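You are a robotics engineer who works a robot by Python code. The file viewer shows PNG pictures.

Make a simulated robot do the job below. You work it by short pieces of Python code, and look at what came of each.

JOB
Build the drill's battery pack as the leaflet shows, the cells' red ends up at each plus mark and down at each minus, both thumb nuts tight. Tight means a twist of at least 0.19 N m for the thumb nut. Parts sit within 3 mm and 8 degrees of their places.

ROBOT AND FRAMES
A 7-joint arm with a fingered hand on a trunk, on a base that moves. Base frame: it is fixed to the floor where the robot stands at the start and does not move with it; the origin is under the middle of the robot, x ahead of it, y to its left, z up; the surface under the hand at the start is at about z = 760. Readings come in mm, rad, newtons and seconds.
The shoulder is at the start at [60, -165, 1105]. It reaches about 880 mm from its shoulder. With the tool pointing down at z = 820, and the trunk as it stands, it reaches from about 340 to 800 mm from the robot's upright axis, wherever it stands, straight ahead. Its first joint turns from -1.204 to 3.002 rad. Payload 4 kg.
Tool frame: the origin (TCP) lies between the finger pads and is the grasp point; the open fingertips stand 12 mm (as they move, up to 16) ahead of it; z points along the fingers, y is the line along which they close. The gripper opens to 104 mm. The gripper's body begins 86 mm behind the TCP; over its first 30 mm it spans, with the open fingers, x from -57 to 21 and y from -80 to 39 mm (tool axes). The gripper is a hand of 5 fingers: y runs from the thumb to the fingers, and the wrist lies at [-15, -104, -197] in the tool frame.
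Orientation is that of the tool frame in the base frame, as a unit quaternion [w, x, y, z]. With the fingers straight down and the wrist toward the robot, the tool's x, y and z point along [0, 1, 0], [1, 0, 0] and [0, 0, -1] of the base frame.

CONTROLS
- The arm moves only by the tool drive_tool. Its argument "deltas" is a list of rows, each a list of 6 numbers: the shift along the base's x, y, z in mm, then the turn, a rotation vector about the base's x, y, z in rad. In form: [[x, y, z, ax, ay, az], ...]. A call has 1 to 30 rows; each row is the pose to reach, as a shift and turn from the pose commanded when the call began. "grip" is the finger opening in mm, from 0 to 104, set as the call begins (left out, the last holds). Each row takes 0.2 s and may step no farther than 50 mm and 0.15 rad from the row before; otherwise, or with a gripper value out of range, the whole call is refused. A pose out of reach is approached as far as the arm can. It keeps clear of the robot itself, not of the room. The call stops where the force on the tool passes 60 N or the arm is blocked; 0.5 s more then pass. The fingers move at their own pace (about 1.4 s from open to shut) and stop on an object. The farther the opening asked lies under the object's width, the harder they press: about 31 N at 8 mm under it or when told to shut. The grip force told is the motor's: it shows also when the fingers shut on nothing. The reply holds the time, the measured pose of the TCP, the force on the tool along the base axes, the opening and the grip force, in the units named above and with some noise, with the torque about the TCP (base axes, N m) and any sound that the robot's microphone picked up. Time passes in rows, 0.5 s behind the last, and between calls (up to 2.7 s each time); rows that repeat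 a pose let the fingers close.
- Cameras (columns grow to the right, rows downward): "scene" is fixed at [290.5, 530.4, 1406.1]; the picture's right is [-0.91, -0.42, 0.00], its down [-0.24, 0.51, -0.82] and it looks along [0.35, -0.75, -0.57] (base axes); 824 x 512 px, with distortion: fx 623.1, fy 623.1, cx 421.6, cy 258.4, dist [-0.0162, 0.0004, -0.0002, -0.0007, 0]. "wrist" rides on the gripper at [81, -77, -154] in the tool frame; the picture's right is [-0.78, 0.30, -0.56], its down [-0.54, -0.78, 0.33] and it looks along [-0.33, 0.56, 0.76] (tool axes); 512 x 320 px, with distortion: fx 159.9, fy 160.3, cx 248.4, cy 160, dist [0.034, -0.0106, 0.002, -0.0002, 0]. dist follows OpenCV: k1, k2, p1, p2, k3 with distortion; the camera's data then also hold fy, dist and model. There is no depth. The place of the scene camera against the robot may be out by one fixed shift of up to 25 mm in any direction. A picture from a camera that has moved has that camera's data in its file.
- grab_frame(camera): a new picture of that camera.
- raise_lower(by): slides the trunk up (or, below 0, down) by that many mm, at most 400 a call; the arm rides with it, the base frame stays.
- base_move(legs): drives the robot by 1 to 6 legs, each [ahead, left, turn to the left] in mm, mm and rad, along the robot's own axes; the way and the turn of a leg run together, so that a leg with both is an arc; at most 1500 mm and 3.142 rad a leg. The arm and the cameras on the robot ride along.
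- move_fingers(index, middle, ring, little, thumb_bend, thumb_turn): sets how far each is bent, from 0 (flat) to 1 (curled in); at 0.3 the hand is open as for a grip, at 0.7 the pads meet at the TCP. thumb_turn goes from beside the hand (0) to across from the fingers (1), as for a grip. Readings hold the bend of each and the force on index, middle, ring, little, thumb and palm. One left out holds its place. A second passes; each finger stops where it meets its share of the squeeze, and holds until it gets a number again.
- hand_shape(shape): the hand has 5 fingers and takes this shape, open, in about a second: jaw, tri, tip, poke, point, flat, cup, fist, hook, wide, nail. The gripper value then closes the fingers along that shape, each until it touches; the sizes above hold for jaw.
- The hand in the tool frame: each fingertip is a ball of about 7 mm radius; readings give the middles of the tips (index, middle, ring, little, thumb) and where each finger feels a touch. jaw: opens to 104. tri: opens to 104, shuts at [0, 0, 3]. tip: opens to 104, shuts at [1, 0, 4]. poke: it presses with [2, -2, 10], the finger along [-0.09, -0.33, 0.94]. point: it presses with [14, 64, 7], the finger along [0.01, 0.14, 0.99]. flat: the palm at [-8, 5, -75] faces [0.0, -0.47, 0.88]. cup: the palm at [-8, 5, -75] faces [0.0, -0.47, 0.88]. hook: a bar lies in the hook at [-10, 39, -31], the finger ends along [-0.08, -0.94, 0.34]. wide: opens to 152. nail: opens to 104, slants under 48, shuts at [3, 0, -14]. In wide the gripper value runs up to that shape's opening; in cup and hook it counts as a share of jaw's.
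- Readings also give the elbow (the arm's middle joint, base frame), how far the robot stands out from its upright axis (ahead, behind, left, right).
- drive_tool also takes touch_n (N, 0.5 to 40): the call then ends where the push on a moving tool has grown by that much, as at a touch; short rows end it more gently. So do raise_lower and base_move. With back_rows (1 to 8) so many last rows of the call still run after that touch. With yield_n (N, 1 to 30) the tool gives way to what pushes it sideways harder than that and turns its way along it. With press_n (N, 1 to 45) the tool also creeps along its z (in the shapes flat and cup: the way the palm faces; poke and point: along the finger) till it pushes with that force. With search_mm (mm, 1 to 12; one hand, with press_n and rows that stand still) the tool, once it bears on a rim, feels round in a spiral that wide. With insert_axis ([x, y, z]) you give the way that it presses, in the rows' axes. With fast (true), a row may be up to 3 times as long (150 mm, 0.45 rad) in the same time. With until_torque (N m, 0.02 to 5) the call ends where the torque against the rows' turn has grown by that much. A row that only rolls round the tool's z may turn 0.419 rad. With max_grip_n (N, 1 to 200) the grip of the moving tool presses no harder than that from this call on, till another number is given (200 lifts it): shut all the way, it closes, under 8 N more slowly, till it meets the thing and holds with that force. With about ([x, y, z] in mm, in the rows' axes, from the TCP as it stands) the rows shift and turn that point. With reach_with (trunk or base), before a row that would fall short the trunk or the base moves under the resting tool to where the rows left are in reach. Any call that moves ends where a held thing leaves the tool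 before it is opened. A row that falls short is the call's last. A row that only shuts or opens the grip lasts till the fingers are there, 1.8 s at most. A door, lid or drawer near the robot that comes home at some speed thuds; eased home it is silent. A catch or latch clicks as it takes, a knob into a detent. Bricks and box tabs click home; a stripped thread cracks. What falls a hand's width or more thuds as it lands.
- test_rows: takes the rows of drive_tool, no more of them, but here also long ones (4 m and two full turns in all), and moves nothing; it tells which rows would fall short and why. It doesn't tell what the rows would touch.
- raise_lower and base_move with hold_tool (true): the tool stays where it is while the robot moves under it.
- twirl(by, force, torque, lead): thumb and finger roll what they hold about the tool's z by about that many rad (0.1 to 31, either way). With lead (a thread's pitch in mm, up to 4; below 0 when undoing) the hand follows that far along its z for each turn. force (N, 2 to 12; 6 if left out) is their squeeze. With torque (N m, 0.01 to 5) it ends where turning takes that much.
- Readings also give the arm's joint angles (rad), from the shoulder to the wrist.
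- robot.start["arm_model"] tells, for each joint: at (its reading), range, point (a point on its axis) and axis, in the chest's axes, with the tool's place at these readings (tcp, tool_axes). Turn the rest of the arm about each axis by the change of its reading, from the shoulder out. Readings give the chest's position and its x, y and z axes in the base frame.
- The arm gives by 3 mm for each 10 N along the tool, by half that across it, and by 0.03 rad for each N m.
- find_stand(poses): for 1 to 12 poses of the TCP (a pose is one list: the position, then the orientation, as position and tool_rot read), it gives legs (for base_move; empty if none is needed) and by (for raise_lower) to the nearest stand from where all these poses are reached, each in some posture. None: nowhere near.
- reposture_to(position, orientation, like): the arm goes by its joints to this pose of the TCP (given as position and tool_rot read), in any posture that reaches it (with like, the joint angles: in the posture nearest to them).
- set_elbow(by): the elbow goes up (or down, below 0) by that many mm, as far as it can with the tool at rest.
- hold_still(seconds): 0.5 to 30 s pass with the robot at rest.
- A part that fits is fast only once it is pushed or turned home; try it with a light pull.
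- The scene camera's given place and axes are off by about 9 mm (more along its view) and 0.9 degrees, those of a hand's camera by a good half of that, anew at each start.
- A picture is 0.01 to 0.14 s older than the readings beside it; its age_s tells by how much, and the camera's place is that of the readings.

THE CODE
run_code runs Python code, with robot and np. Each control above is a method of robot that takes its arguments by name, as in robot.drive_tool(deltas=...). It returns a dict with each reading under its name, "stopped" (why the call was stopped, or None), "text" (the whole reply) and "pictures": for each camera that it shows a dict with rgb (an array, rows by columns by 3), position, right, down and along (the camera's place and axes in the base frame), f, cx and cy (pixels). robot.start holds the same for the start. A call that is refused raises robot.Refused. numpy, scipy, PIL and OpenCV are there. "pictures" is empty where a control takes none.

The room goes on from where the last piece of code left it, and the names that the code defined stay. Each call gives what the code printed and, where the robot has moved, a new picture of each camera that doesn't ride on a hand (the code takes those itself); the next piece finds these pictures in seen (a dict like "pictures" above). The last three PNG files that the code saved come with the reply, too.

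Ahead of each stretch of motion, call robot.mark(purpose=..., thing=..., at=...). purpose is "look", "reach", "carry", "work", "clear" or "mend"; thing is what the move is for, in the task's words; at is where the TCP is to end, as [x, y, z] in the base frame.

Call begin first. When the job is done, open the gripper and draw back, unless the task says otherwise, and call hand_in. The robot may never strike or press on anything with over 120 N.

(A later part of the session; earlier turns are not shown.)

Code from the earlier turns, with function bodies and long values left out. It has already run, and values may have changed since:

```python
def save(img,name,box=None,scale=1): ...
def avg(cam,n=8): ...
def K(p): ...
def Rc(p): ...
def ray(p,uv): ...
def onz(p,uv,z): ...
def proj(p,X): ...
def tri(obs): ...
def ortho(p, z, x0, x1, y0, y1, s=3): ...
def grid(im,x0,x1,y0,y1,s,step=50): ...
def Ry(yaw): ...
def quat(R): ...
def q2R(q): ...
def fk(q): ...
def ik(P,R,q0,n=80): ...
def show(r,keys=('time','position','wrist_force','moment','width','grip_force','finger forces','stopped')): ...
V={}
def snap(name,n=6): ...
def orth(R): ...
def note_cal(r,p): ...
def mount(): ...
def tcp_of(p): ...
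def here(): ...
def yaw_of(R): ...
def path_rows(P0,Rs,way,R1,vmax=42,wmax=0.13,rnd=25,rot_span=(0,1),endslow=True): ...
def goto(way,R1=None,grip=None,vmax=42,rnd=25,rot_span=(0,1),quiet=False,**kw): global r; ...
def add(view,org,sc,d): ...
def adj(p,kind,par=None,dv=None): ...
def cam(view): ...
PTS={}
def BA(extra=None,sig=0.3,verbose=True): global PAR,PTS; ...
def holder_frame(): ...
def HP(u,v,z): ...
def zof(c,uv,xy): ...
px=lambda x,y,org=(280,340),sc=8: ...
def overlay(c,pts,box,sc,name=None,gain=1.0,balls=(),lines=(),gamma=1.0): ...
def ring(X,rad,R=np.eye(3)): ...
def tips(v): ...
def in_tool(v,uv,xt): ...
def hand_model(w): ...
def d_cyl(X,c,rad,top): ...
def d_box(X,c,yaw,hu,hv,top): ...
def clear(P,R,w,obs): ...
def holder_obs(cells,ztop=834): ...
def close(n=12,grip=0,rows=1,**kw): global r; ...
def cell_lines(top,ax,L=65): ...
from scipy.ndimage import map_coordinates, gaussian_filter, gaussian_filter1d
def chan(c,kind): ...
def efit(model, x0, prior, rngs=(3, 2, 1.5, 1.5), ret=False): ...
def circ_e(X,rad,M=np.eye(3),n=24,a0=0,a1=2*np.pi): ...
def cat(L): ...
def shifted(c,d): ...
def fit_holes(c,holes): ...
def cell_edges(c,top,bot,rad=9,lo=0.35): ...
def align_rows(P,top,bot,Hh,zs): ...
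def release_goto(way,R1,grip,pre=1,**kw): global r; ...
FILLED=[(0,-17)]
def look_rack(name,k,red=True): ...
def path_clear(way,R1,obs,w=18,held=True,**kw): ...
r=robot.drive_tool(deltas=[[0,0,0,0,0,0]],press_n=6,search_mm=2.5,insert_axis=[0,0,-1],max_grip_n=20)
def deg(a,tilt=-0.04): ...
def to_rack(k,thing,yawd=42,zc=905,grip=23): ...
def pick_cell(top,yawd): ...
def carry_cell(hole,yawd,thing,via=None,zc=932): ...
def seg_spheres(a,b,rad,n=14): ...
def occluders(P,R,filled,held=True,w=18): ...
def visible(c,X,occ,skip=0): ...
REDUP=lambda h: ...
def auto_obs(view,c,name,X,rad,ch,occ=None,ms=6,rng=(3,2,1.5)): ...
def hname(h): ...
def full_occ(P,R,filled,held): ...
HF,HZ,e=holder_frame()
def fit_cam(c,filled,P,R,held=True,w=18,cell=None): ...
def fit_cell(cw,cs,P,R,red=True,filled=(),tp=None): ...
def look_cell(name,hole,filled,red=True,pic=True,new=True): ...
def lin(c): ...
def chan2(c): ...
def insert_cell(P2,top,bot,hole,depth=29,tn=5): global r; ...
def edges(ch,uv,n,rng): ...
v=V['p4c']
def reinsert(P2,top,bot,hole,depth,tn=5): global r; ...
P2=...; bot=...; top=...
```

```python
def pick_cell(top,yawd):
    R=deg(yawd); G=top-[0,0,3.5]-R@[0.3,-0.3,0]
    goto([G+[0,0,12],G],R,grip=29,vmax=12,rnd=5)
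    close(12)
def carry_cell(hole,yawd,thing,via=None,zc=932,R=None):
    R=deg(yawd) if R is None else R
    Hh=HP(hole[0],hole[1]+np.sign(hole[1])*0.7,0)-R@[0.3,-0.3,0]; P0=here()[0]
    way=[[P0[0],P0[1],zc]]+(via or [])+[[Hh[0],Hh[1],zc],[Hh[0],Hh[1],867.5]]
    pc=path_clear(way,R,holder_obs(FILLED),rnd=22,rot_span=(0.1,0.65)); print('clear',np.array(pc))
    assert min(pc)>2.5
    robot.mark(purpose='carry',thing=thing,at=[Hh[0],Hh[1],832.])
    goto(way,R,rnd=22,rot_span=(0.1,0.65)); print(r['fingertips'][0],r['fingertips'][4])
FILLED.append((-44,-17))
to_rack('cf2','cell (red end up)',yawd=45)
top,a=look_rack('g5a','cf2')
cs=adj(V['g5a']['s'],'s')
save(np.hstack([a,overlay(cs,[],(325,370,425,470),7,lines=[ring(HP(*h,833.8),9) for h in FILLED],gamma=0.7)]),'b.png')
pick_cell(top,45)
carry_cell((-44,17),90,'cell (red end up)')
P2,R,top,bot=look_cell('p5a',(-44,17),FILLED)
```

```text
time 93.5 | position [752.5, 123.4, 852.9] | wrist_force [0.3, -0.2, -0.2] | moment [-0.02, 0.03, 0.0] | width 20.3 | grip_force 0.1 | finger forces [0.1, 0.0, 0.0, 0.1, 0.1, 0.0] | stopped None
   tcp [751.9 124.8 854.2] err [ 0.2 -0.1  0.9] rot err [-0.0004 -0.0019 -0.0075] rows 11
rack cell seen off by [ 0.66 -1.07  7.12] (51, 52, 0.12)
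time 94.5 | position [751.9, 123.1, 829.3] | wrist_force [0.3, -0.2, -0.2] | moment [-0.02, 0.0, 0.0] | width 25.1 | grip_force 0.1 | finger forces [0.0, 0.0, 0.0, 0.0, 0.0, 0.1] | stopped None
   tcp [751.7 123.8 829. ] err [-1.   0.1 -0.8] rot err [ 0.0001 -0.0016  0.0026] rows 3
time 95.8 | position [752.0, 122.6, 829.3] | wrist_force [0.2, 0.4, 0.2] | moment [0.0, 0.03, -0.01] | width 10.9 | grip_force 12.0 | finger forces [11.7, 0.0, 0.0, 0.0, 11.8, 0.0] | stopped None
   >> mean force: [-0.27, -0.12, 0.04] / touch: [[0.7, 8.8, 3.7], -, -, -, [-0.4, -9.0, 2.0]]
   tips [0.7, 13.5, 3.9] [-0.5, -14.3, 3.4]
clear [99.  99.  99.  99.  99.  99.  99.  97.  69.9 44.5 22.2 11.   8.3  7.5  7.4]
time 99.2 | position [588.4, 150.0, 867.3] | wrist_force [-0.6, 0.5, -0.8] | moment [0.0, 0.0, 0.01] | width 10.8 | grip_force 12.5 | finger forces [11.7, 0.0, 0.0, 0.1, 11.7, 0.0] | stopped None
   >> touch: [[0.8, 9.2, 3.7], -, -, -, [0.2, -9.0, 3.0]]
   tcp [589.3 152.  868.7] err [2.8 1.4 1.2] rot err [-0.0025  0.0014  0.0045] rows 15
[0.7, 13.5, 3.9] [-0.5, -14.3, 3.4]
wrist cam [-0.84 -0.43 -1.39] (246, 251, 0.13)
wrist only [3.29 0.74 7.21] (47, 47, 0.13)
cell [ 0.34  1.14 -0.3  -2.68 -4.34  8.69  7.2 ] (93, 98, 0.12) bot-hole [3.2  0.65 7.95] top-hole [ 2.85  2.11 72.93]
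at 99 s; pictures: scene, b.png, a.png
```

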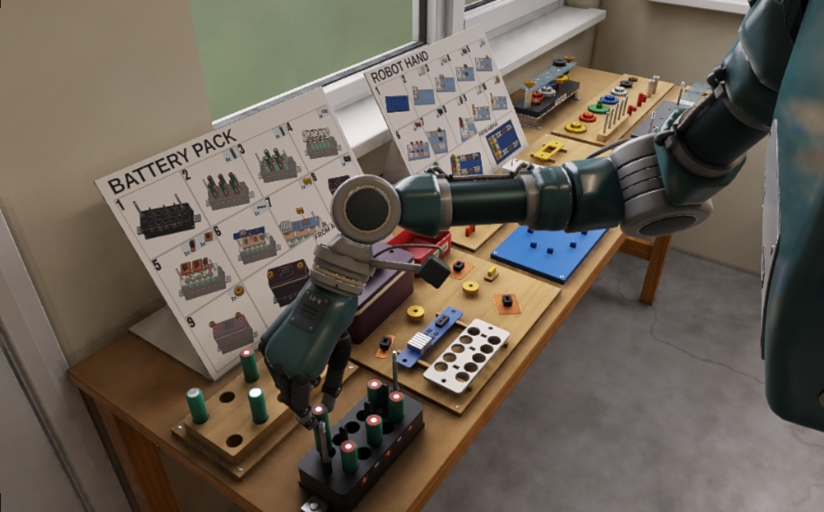

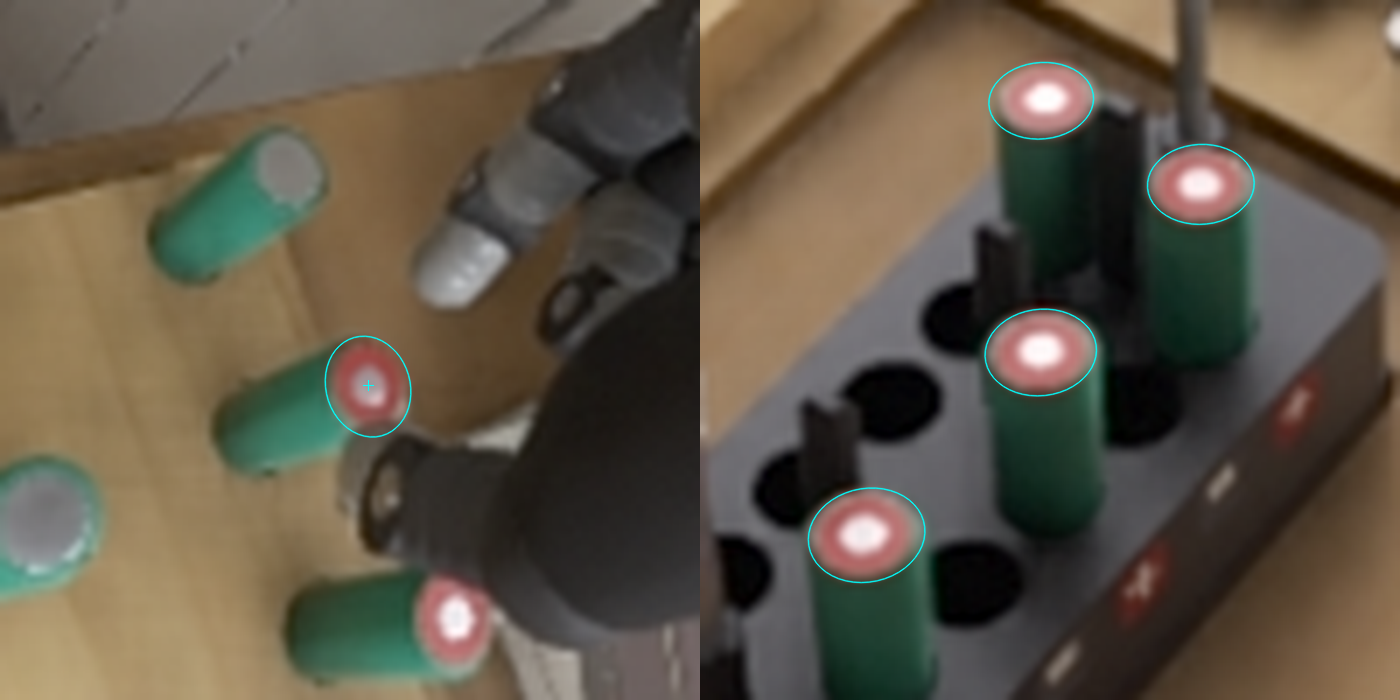

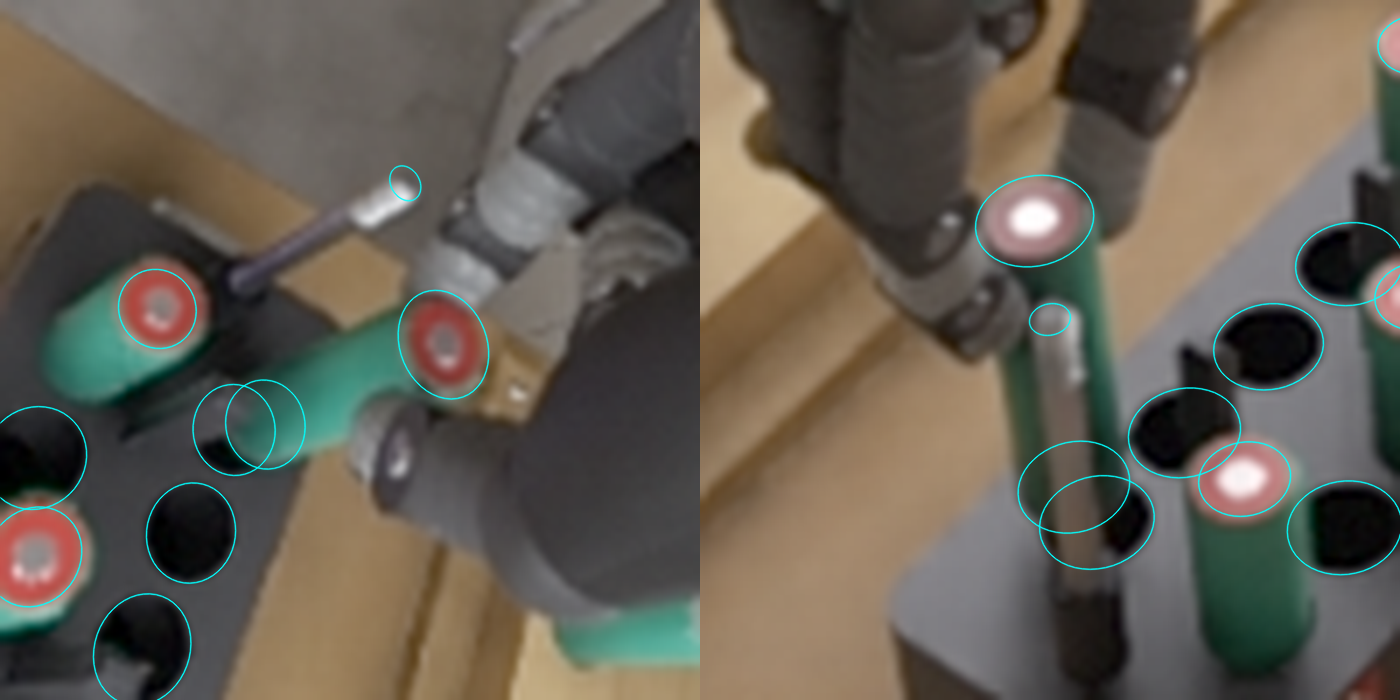

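```python
insert_cell(P2,top,bot,(-44,17),27)
if r['stopped']: P2,R,top,bot=look_cell('p5b',(-44,17),FILLED)
```

```text
time 101.9 | position [585.0, 148.2, 834.8] | wrist_force [0.0, -0.3, -0.1] | moment [-0.01, -0.04, 0.01] | width 10.8 | grip_force 12.3 | finger forces [11.7, 0.1, 0.0, 0.0, 11.7, 0.1] | stopped None
   >> touch: [[1.1, 9.5, 3.3], -, -, -, [-1.6, -9.1, 3.4]]
   tcp [582.8 149.2 834.2]
at 102 s; pictures: scene
```

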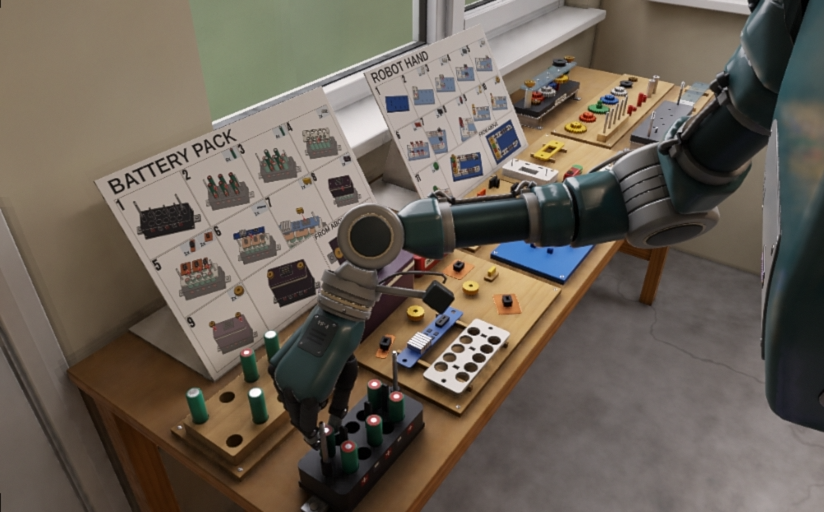

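```python
FILLED.append((-44,17))
to_rack('cf3','cell (red end up)',yawd=62,grip=24)
top,a=look_rack('g6a','cf3')
cs=adj(V['g6a']['s'],'s')
save(np.hstack([a,overlay(cs,[],(310,370,410,470),7,lines=[ring(HP(*h,833.8),9) for h in FILLED],gamma=0.7)]),'b.png')
pick_cell(top,62)
carry_cell((0,17),90,'cell (red end up)')
P2,R,top,bot=look_cell('p6a',(0,17),FILLED)
```

```text
time 105.3 | position [748.0, 82.5, 850.4] | wrist_force [-0.4, 0.3, -0.4] | moment [0.02, 0.02, -0.06] | width 21.8 | grip_force 0.1 | finger forces [0.1, 0.0, 0.0, 0.1, 0.1, 0.0] | stopped None
   tcp [745.9  83.8 849.2] err [ 1.1  0.2 -4.1] rot err [ 0.0084  0.0007 -0.0007] rows 10
rack cell seen off by [-1.41 -0.9   7.06] (51, 52, 0.14)
time 106.2 | position [744.7, 79.7, 832.2] | wrist_force [0.5, -0.1, -0.4] | moment [0.04, 0.01, 0.02] | width 24.1 | grip_force 0.1 | finger forces [0.1, 0.0, 0.0, 0.1, 0.0, 0.0] | stopped None
   tcp [745.   82.9 830.6] err [1.2 0.2 0.8] rot err [-0.004  -0.0049 -0.0026] rows 2
time 107.5 | position [744.2, 79.4, 832.3] | wrist_force [0.6, -0.9, 0.6] | moment [0.02, -0.02, 0.01] | width 11.7 | grip_force 5.0 | finger forces [9.6, 0.0, 0.1, 0.0, 9.3, 0.0] | stopped None
   >> mean force: [0.1, 0.07, 0.13] / touch: [[2.1, 7.8, 4.2], -, -, -, [0.9, -10.0, 2.7]]
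   tips [0.2, 13.0, 4.4] [0.2, -16.0, 3.6]
clear [99.  99.  99.  99.  99.  65.9 38.3 10.8  8.   7.6]
time 110.0 | position [579.7, 108.0, 867.8] | wrist_force [1.1, 0.7, 0.7] | moment [0.02, 0.0, 0.0] | width 9.9 | grip_force 4.8 | finger forces [5.2, 0.0, 0.0, 0.1, 5.4, 0.0] | stopped None
   >> touch: [[1.5, 8.7, 4.0], -, -, -, [1.4, -10.0, 2.5]]
   tcp [579.9 109.2 869.9] err [0.6 2.  2.4] rot err [-0.0007  0.0021 -0.0008] rows 10
[-1.1, 12.8, 5.2] [0.2, -16.0, 3.6]
wrist cam [-0.25  0.31 -1.51] (201, 219, 0.13)
wrist only [-0.57  2.23  7.59] (46, 46, 0.12)
cell [ 1.42  0.2   1.22 -2.96 -1.86  8.95  7.16] (97, 101, 0.14) bot-hole [-0.01  2.14  6.46] top-hole [ 0.03  2.77 71.45]
at 110 s; pictures: scene, b.png, a.png
```

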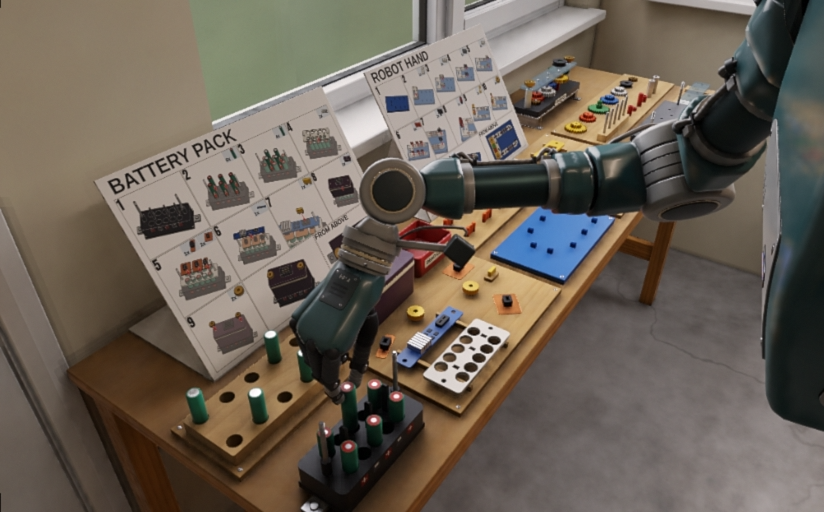

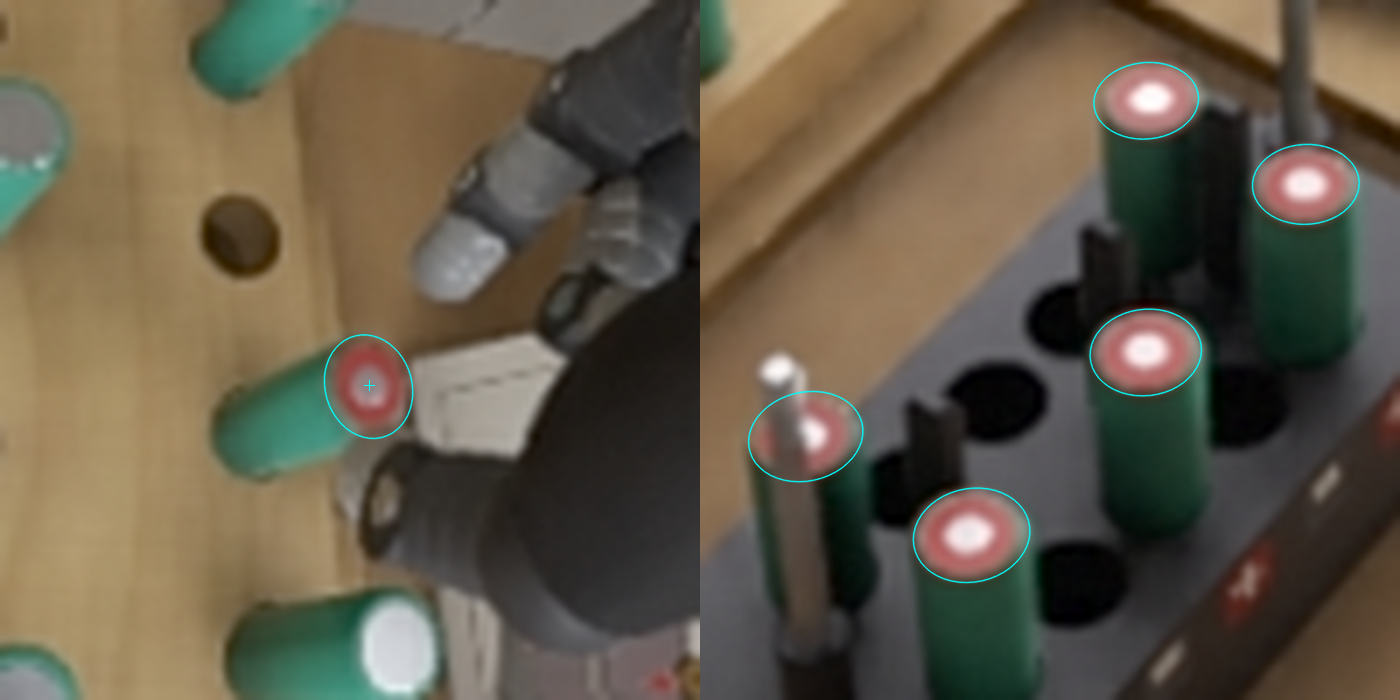

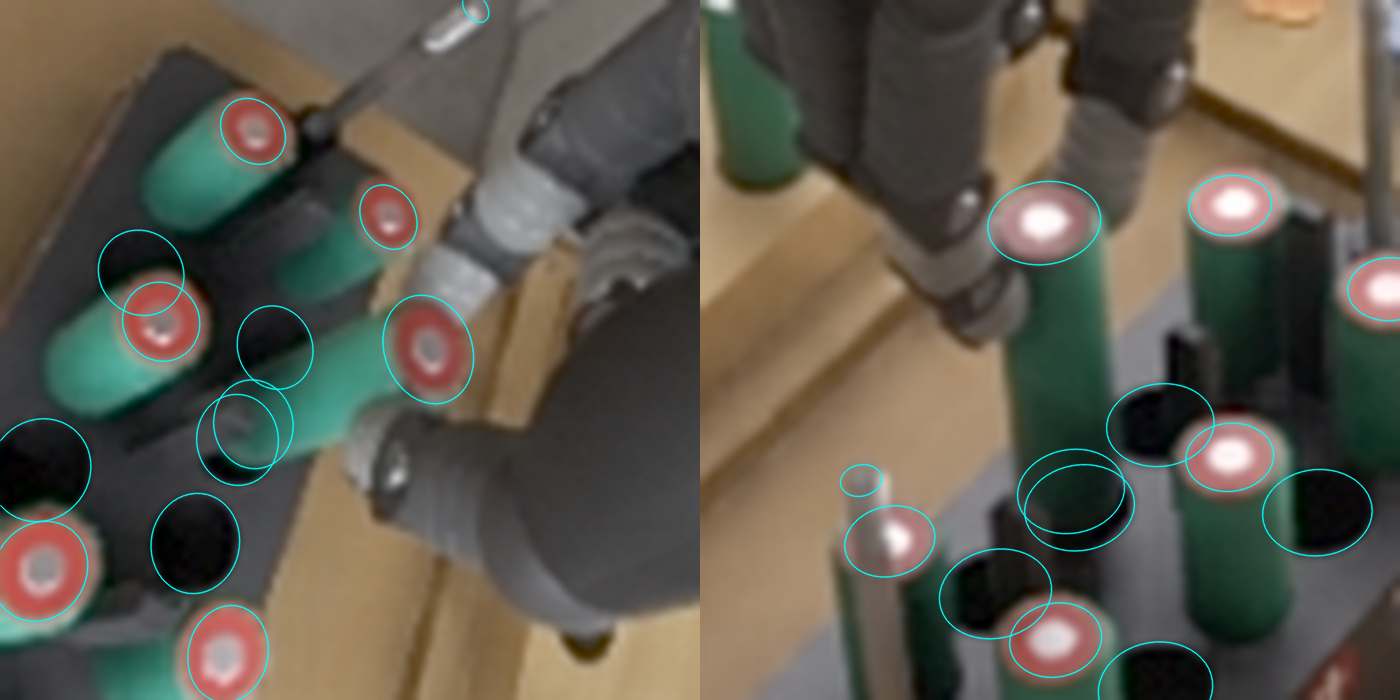

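```python
insert_cell(P2,top,bot,(0,17),24,4)
if r['stopped']: P2,R,top,bot=look_cell('p6b',(0,17),FILLED)
```

```text
time 113.0 | position [579.1, 102.3, 840.5] | wrist_force [-0.4, 1.4, 0.8] | moment [0.05, -0.01, 0.01] | width 9.9 | grip_force 5.1 | finger forces [5.9, 0.0, 0.0, 0.0, 4.6, 0.0] | stopped None
   >> touch: [[1.8, 8.6, 4.5], -, -, -, [1.7, -8.9, 3.0]]
   tcp [579.6 104.5 839.5]
at 113 s; pictures: scene
```

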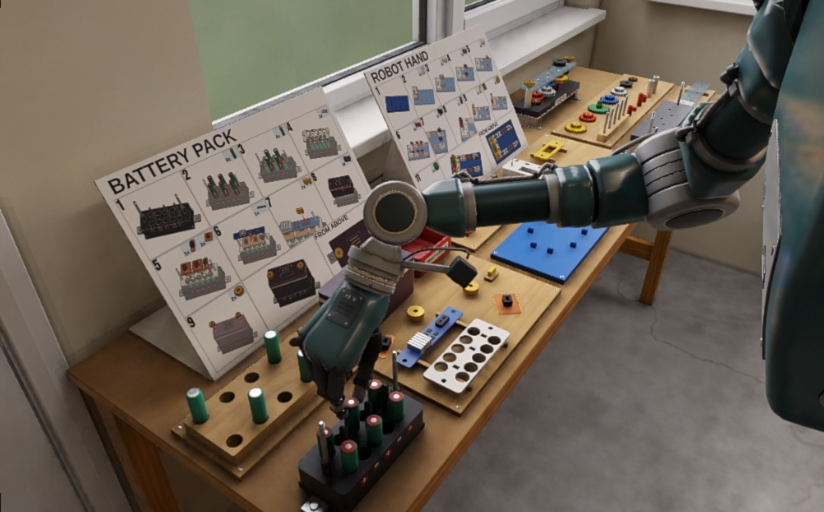

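```python
FILLED.append((0,17))
def to_rack(k,thing,yawd=42,zc=905,grip=24):
    P0=here()[0]; A=PTS[k]+[0,0,22]
    robot.mark(purpose='reach',thing=thing,at=(PTS[k]-[0,0,4]).tolist())
    release_goto([[P0[0],P0[1],zc],[A[0],A[1],zc-12],A],deg(yawd),grip,rot_span=(0.3,0.95),rnd=20)
def pick_cell(top,yawd):
    R=deg(yawd); G=top-[0,0,4.5]-R@[0.3,-0.1,0]
    goto([G+[0,0,12],G],R,grip=31,vmax=11,rnd=5)
    close(12)
to_rack('cn2','cell (red end down)',yawd=88,zc=898)
top,a=look_rack('g7a','cn2',red=False)
cs=adj(V['g7a']['s'],'s')
save(np.hstack([a,overlay(cs,[],(310,370,410,470),7,lines=[ring(HP(*h,833.8),9) for h in FILLED],gamma=0.7)]),'b.png')
```

```text
time 115.7 | position [690.7, 133.6, 854.3] | wrist_force [0.4, -1.2, 0.6] | moment [0.03, -0.01, 0.02] | width 23.1 | grip_force 0.0 | finger forces [0.0, 0.0, 0.1, 0.1, 0.1, 0.1] | stopped None
   tcp [689.8 135.6 853.8] err [-2.7  0.9 -1.5] rot err [-0.0058  0.002   0.0047] rows 7
rack cell seen off by [0.11 0.31 8.01] (32, 52, 0.24)
at 116 s; pictures: scene, b.png
```

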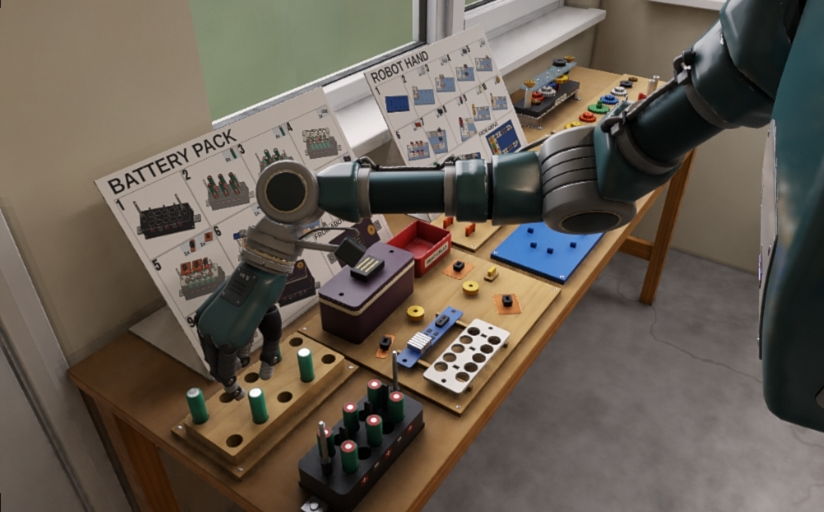

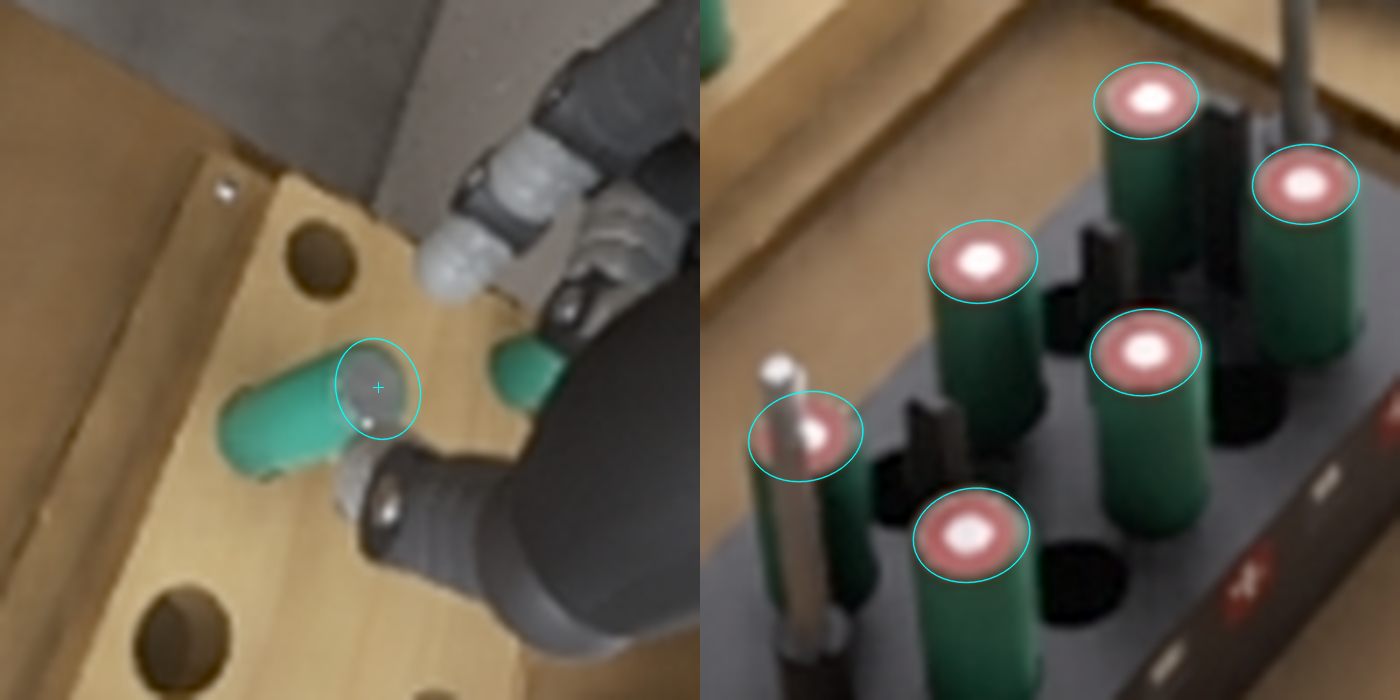

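```python
def look_rack(name,k,red=True,new=True):
    v=snap(name,4) if new else V[name]; cw=adj(v['w'],'w'); P,R=tcp_of(v['w']); g=chan2(cw); rd=chan(cw,'red') if red else cw['rgb'].astype(float); T=PTS[k]
    occ=occluders(P,R,[],False,24); m1=visible(cw,cell_edges(cw,T,T-[0,0,40],9,0.15)[0],occ); m1[28:]=False; m2=visible(cw,circ_e(T,7.5,n=24)[0],occ)
    def m(x):
        top=T+[x[0],x[1],0]
        return [(cw,g,*[e[m1] for e in cell_edges(cw,top,top-[0,0,40],9,0.15)],3),(cw,rd,*[e[m2] for e in circ_e(top,x[2],n=24)],5)]
    x,i=efit(m,[0,0,7.1 if red else 7.6],np.array([3,3,.2]),(2,1.5,1)); print('rack cell seen off by',np.round(x,2),i)
    top=T+[x[0],x[1],0]
    return top,overlay(cw,[top],(185,140,285,240),7,lines=[ring(top,9)],gamma=0.7)
top,a=look_rack('g7a','cn2',False,False); save(a,'b.png')
def fit_cell(cw,cs,P,R,red=True,filled=(),tp=None):
    occ=occluders(P,R,filled,False); x_t=0.3 if tp is None else (tp[0][0]+tp[4][0])/2*0.8
    if tp is not None: occ=cat([occ,(P+np.array(tp)[[0,4]]@R.T,np.array([9.,9.5]))])
    def geo(x):
        top=P+R@np.array([x[0],x[1],x[4]]); ax=R@np.array([x[2]-x[0],x[3]-x[1],65]); return top,top+ax/np.linalg.norm(ax)*65
    rt=7.1 if red else 7.6
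    x=np.array([x_t,0.2,x_t*1.5,-2.3,-3.8,9.1,rt])
    CH=[(c,chan2(c),chan(c,'red') if red else c['rgb'].astype(float)) for c in (cw,cs) if c is not None]
    for rn in [(3,2,2),(2,1.5,1.5)]:
        t0,b0=geo(x); x[5:]=[9.1,rt]
        chs=[(c,g,rd,visible(c,cell_edges(c,t0,b0)[0],occ),visible(c,circ_e(t0,7.1,n=20)[0],occ)) for c,g,rd in CH]
        def m(x):
            top,bot=geo(x); out=[]
            for c,g,rd,m1,m2 in chs:
                if m1.any(): out.append((c,g,*[e[m1] for e in cell_edges(c,top,bot,x[5])],3))
                if m2.any(): out.append((c,rd,*[e[m2] for e in circ_e(top,x[6],n=20)],5))
            return out
        x,info=efit(m,x,np.array([1.5,1,4,3,1.0,0.1,0.25]),rn)
    return geo(x)+(x,info)
def carry_cell2(hole,yawd,thing,zc=925,zh=901):
    R=deg(yawd); Hh=HP(hole[0],hole[1]+np.sign(hole[1])*0.5,0)-R@[0.3,0.1,0]; P0=here()[0]
    way=[[P0[0],P0[1],zc-10],[Hh[0],Hh[1],zc],[Hh[0],Hh[1],zh]]
    pc=path_clear(way,R,holder_obs(FILLED),rnd=18); print('clear',np.array(pc))
    assert min(pc)>2.0
    robot.mark(purpose='carry',thing=thing,at=[Hh[0],Hh[1],848.])
    goto(way,R,rnd=18); print(r['fingertips'][0],r['fingertips'][4])
pick_cell(top,88)
carry_cell2((-22,-17),88,'cell (red end down)')
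P2,R,top,bot=look_cell('p7a',(-22,-17),FILLED,red=False)
```

```text
rack cell seen off by [-0.82  0.06  7.65] (38, 39, 0.11)
time 117.0 | position [694.1, 131.5, 829.5] | wrist_force [-0.3, 0.7, -0.1] | moment [-0.01, 0.02, 0.02] | width 28.1 | grip_force 0.3 | finger forces [0.0, 0.0, 0.1, 0.0, 0.1, 0.0] | stopped None
   tcp [693.6 133.9 829.2] err [ 1.6 -0.9  0.4] rot err [ 0.0035  0.0015 -0.0014] rows 3
time 118.5 | position [694.9, 132.1, 830.2] | wrist_force [0.2, -0.6, -0.4] | moment [-0.01, 0.01, 0.01] | width 10.6 | grip_force 12.0 | finger forces [11.0, 0.0, 0.0, 0.0, 10.6, 0.1] | stopped None
   >> mean force: [0.25, -0.05, 0.06] / touch: [[1.8, 7.7, 3.5], -, -, -, [1.9, -9.2, 2.4]]
   tips [1.8, 12.0, 4.0] [0.2, -14.6, 3.6]
clear [91.5 91.5 88.4 54.2 24.5 11.6  9.2  3.3]
time 120.6 | position [547.7, 133.6, 902.6] | wrist_force [0.6, -0.5, 0.1] | moment [0.02, 0.01, 0.0] | width 10.9 | grip_force 11.8 | finger forces [11.7, 0.0, 0.1, 0.0, 11.5, 0.1] | stopped None
   >> touch: [[2.8, 8.4, 3.5], -, -, -, [1.8, -9.4, 3.1]]
   tcp [547.2 135.1 902.7] err [-0.9  0.8  1.7] rot err [ 0.0017  0.001  -0.0011] rows 8
[1.8, 12.0, 4.0] [0.2, -14.6, 3.6]
wrist cam [ 0.21  1.13 -1.59] (212, 222, 0.13)
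wrist only [-2.01  1.26 41.26] (47, 53, 0.13)
cell [ 3.65  0.38  1.89 -4.52 -5.51  8.76  7.26] (97, 109, 0.25) bot-hole [-3.23  0.25 42.95] top-hole [ -4.42   2.73 107.89]
at 121 s; pictures: scene, b.png, a.png
```

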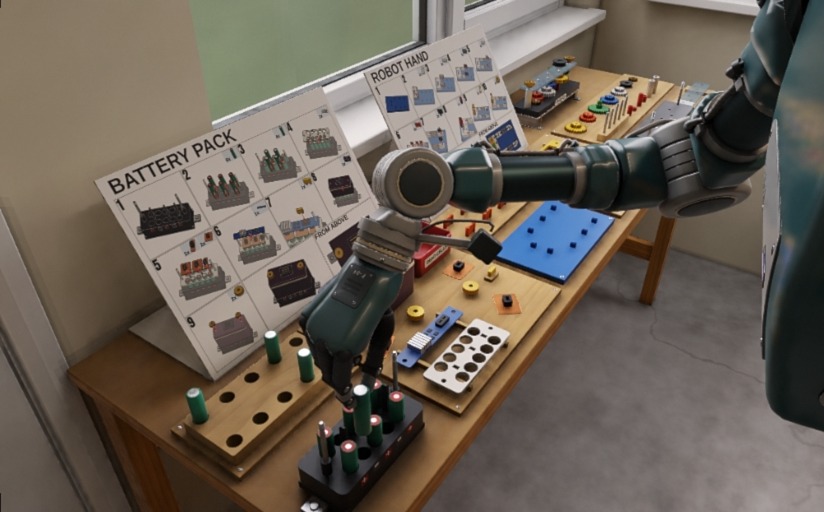

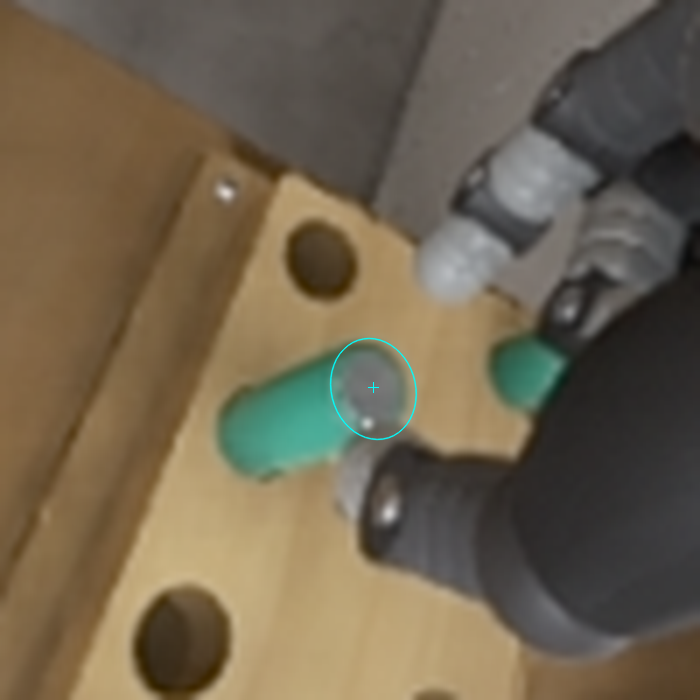

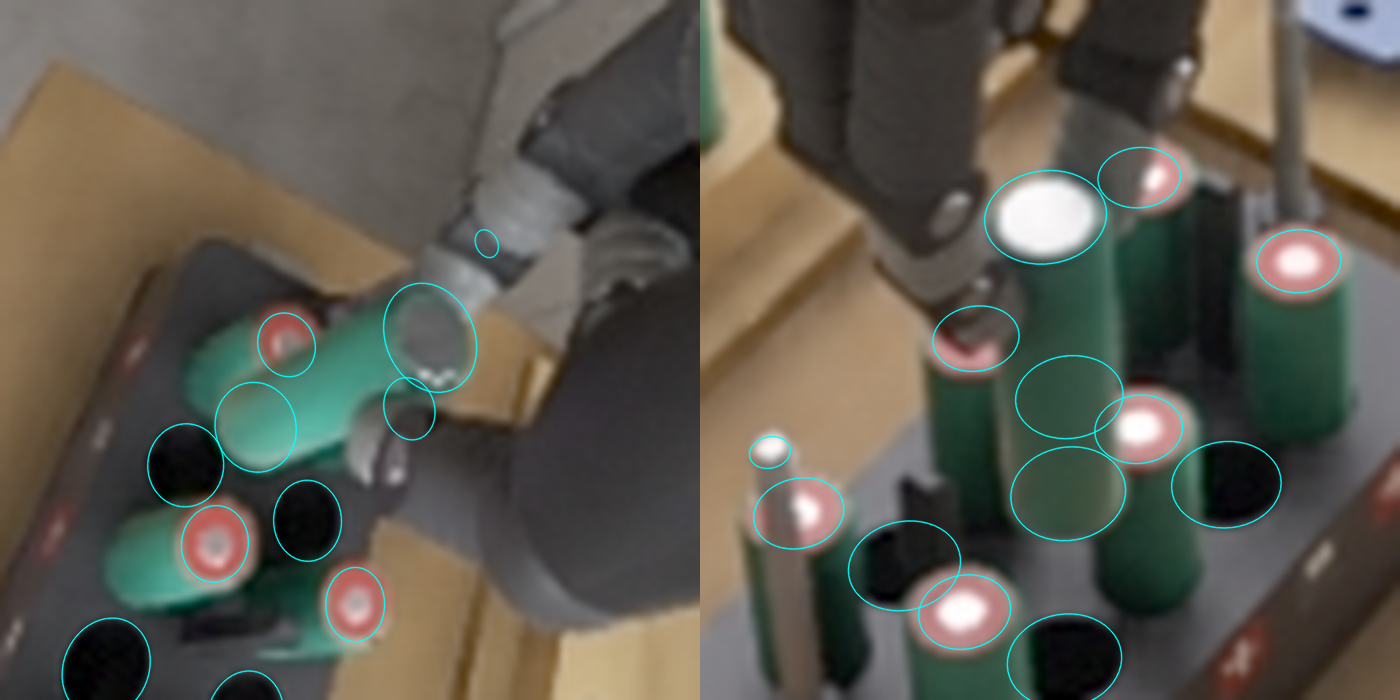

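```python
def lower_cell(P2,top,bot,hole,h=5):
    global r
    h0=bot[2]-HZ; zs=[HZ+h0-2]+list(np.linspace(HZ+h0-2,HZ+h,8)[1:])
    r=robot.drive_tool(deltas=align_rows(P2,top,bot,HP(*hole,HZ),zs),touch_n=4); show(r)
lower_cell(P2,top,bot,(-22,-17))
P2,R,top,bot=look_cell('p7b',(-22,-17),FILLED,red=False)
```

```text
time 122.8 | position [552.6, 130.2, 864.0] | wrist_force [0.5, -0.5, -0.6] | moment [-0.01, 0.0, 0.02] | width 10.9 | grip_force 12.3 | finger forces [11.7, 0.1, 0.1, 0.0, 11.5, 0.0] | stopped None
   >> touch: [[1.2, 8.4, 4.1], -, -, -, [1.9, -9.0, 4.0]]
wrist cam [ 0.58 -0.07 -1.77] (153, 161, 0.14)
wrist only [-1.5  -3.14  2.59] (41, 43, 0.13)
cell [ 3.48  0.47  1.05 -7.36 -5.31  8.67  7.23] (80, 92, 0.28) bot-hole [ 0.95 -5.53  4.14] top-hole [ 0.73 -2.24 69.06]
at 123 s; pictures: scene, a.png
```

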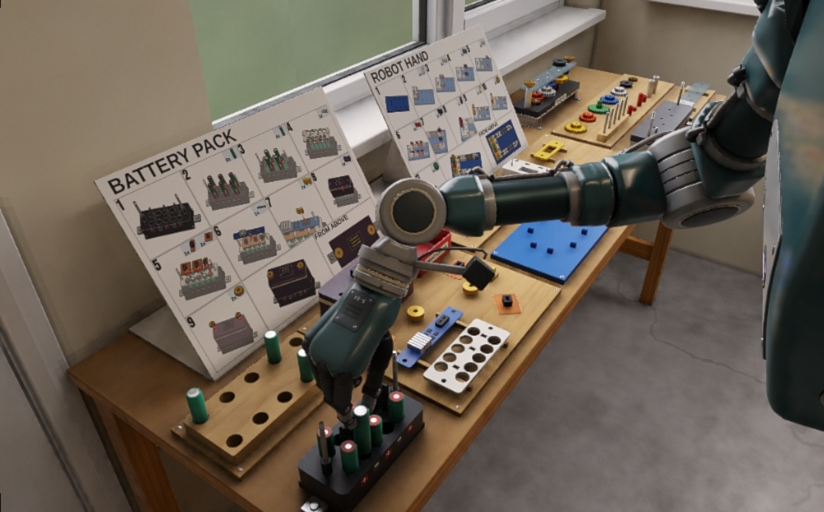

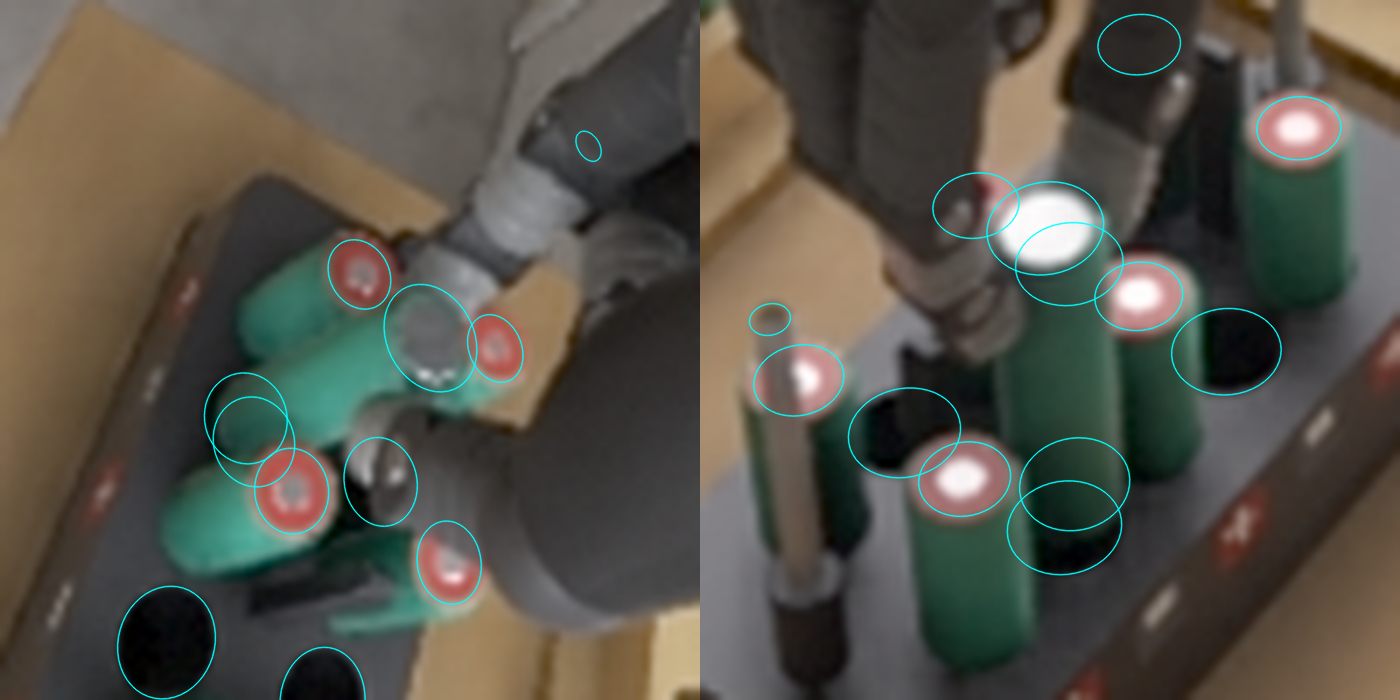

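```python
cs=adj(V['g7a']['s'],'s'); rd=chan(cs,'red')
x,i=efit(lambda x:[(cs,rd,*cat([circ_e(HP(*h,x[0])+[x[2],x[3],0],x[1],n=20) for h in FILLED if h!=(-44,17)]),8)],[834,7.1,0,0],np.array([2,.5,.01,.01])); print('cell top z',x,i)
CZ=x[0]
ims=[]
for n in ['p7a','p7b']:
    v=V[n]; q=proj(adj(v['s'],'s'),tcp_of(v['w'])[0]-[0,0,28])[0].astype(int)
    ims.append(np.hstack([overlay(v['w'],[],(200,165,270,225),10,gamma=0.6),overlay(v['s'],[],(q[0]-35,q[1]-30,q[0]+35,q[1]+30),10,gamma=0.5)]))
save(np.vstack(ims),'b.png')
```

```text
cell top z [833.49729696   7.46987      0.0000998    0.0001259 ] (100, 100, 0.23)
at 123 s; pictures: b.png
```

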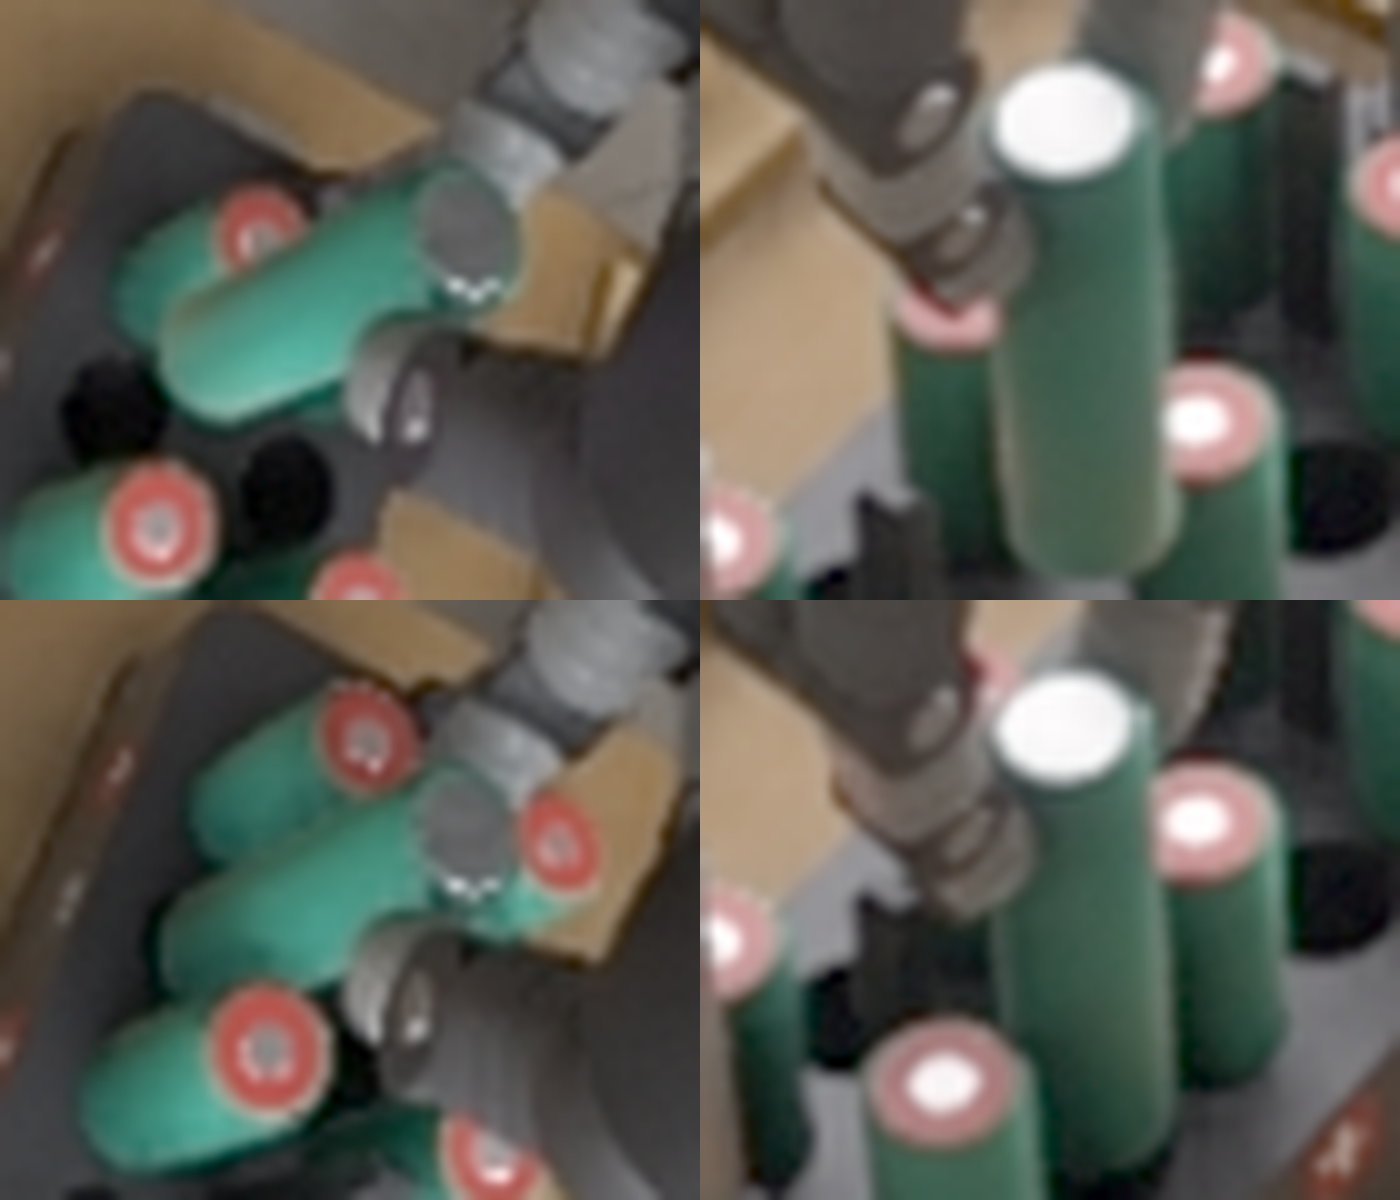

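```python
def rgbc(c): return 255*(c['rgb'].astype(float)/255)**0.9
def fit_cellN(views,red,filled,tp,x=None):
    x_t=(tp[0][0]+tp[4][0])/2*0.8; rt=7.2 if red else 7.4
    if x is None: x=np.array([x_t,0.2,x_t*1.5,-2.3,-3.8,9.1,rt,rt])
    def geo(x,P,R):
        top=P+R@np.array([x[0],x[1],x[4]]); ax=R@np.array([x[2]-x[0],x[3]-x[1],65]); return top,top+ax/np.linalg.norm(ax)*65
    for stage,rn in enumerate([(3,2),(1.6,1.3,1.1)]):
        items=[]; x[5:]=[9.1,rt,rt]
        for cw,cs,P,R in views:
            occ=cat([occluders(P,R,filled,False),(P+np.array(tp)[[0,4]]@R.T,np.array([9.,9.5]))]); t0,b0=geo(x,P,R)
            for j,c in enumerate((cw,cs)):
                items.append((j,c,P,R,chan2(c) if stage==0 else rgbc(c),chan(c,'red') if red else rgbc(c),visible(c,cell_edges(c,t0,b0)[0],occ),visible(c,circ_e(t0,7.1,n=20)[0],occ)))
        def m(x):
            out=[]
            for j,c,P,R,g,rd,m1,m2 in items:
                top,bot=geo(x,P,R)
                if m1.any(): out.append((c,g,*[e[m1] for e in cell_edges(c,top,bot,x[5])],3 if stage==0 else 12))
                if m2.any(): out.append((c,rd,*[e[m2] for e in circ_e(top,x[6+j],n=20)],8))
            return out
        x,info=efit(m,x,np.array([1.5,1,4,3,1.0,0.1,0.25,0.25]),rn)
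    return geo(x,*views[-1][2:])+(x,info)
def look_cell(names,hole,filled,red=True,pic=True,new=True):
    if isinstance(names,str): names=[names]
    if new: snap(names[-1],5)
    views=[]; Hh=HP(*hole,HZ)
    for n in names:
        v=V[n]; cw=adj(v['w'],'w'); cs=adj(v['s'],'s'); P,R=tcp_of(v['w']); tp=v['r']['fingertips']
        dw,i=fit_cam(cw,filled,P,R,cell=(P+R@[1,0,-2],P+R@[1,-2.5,58])); print(n,'wrist cam',np.round(dw,2),i)
        views.append((shifted(cw,dw),cs,P+dw,R))
    top,bot,x,i=fit_cellN(views,red,filled,tp);  print('cell',np.round(x,2),i,'bot-hole',np.round(bot-Hh,2),'top-hole',np.round(top-Hh,2))
    cw2,cs,P2,R=views[-1]
    if pic:
        Ls=cell_lines(top,bot-top)+[ring(Hh,9.3)]+[ring(HP(*h,833.5),7.1) for h in filled]; q=proj(cs,(top+bot)/2)[0].astype(int)
        save(np.hstack([overlay(cw2,[],(200,155,270,225),10,lines=Ls,gamma=0.6),overlay(cs,[],(q[0]-35,q[1]-35,q[0]+35,q[1]+35),10,lines=Ls,gamma=0.5)]),'a.png')
    return P2,R,top,bot
for n,h,f in [('p2c',(44,17),FILLED[:1]),('p3a',(44,-17),FILLED[:2]),('p5a',(-44,17),FILLED[:4]),('p6a',(0,17),FILLED[:5])]: look_cell(n,h,f,pic=False,new=False)
look_cell('p7a',(-22,-17),FILLED,False,False,False); look_cell('p7b',(-22,-17),FILLED,False,False,False)
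P2,R,top,bot=look_cell(['p7a','p7b'],(-22,-17),FILLED,False,True,False)
```

```text
p2c wrist cam [ 0.18 -0.13 -0.1 ] (230, 236, 0.12)
cell [ 1.34 -0.65  3.41 -3.58 -6.39  9.18  7.1   7.35] (57, 66, 0.14) bot-hole [-1.79  1.7   0.41] top-hole [ 0.66  0.96 65.36]
p3a wrist cam [ 0.48 -0.34 -0.54] (106, 110, 0.12)
cell [ 0.47 -0.12 -0.51 -1.57 -3.91  9.42  7.12  7.24] (95, 109, 0.17) bot-hole [ 0.99 -1.52  7.45] top-hole [-0.23 -1.97 72.44]
p5a wrist cam [-0.84 -0.43 -1.39] (247, 252, 0.13)
cell [ 0.31  1.19  0.01 -2.34 -4.31  8.81  7.16  7.26] (87, 98, 0.14) bot-hole [2.95 1.04 7.91] top-hole [ 2.89  2.15 72.9 ]
p6a wrist cam [-0.26  0.31 -1.48] (202, 220, 0.13)
cell [ 1.42  0.2   1.63 -2.61 -1.88  9.11  7.12  7.29] (93, 101, 0.16) bot-hole [-0.36  2.54  6.51] top-hole [ 0.02  2.76 71.5 ]
p7a wrist cam [ 0.21  1.13 -1.63] (217, 228, 0.13)
cell [ 3.5   0.41  1.6  -3.87 -5.5   9.15  7.43  7.28] (101, 109, 0.21) bot-hole [-2.81  0.82 42.9 ] top-hole [ -4.26   2.73 107.85]
p7b wrist cam [ 0.76 -0.   -2.06] (168, 179, 0.14)
cell [ 3.88  0.41  1.75 -4.4  -5.77  9.58  7.49  7.12] (78, 92, 0.16) bot-hole [ 1.05 -2.49  4.23] top-hole [ 0.51 -2.18 69.23]
p7a wrist cam [ 0.21  1.13 -1.63] (217, 228, 0.13)
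p7b wrist cam [ 0.76 -0.   -2.06] (168, 179, 0.14)
cell [ 3.74  0.36  1.81 -3.97 -5.69  9.37  7.44  7.16] (184, 200, 0.25) bot-hole [ 1.08 -2.06  4.14] top-hole [ 0.63 -2.25 69.14]
at 123 s; pictures: a.png
```

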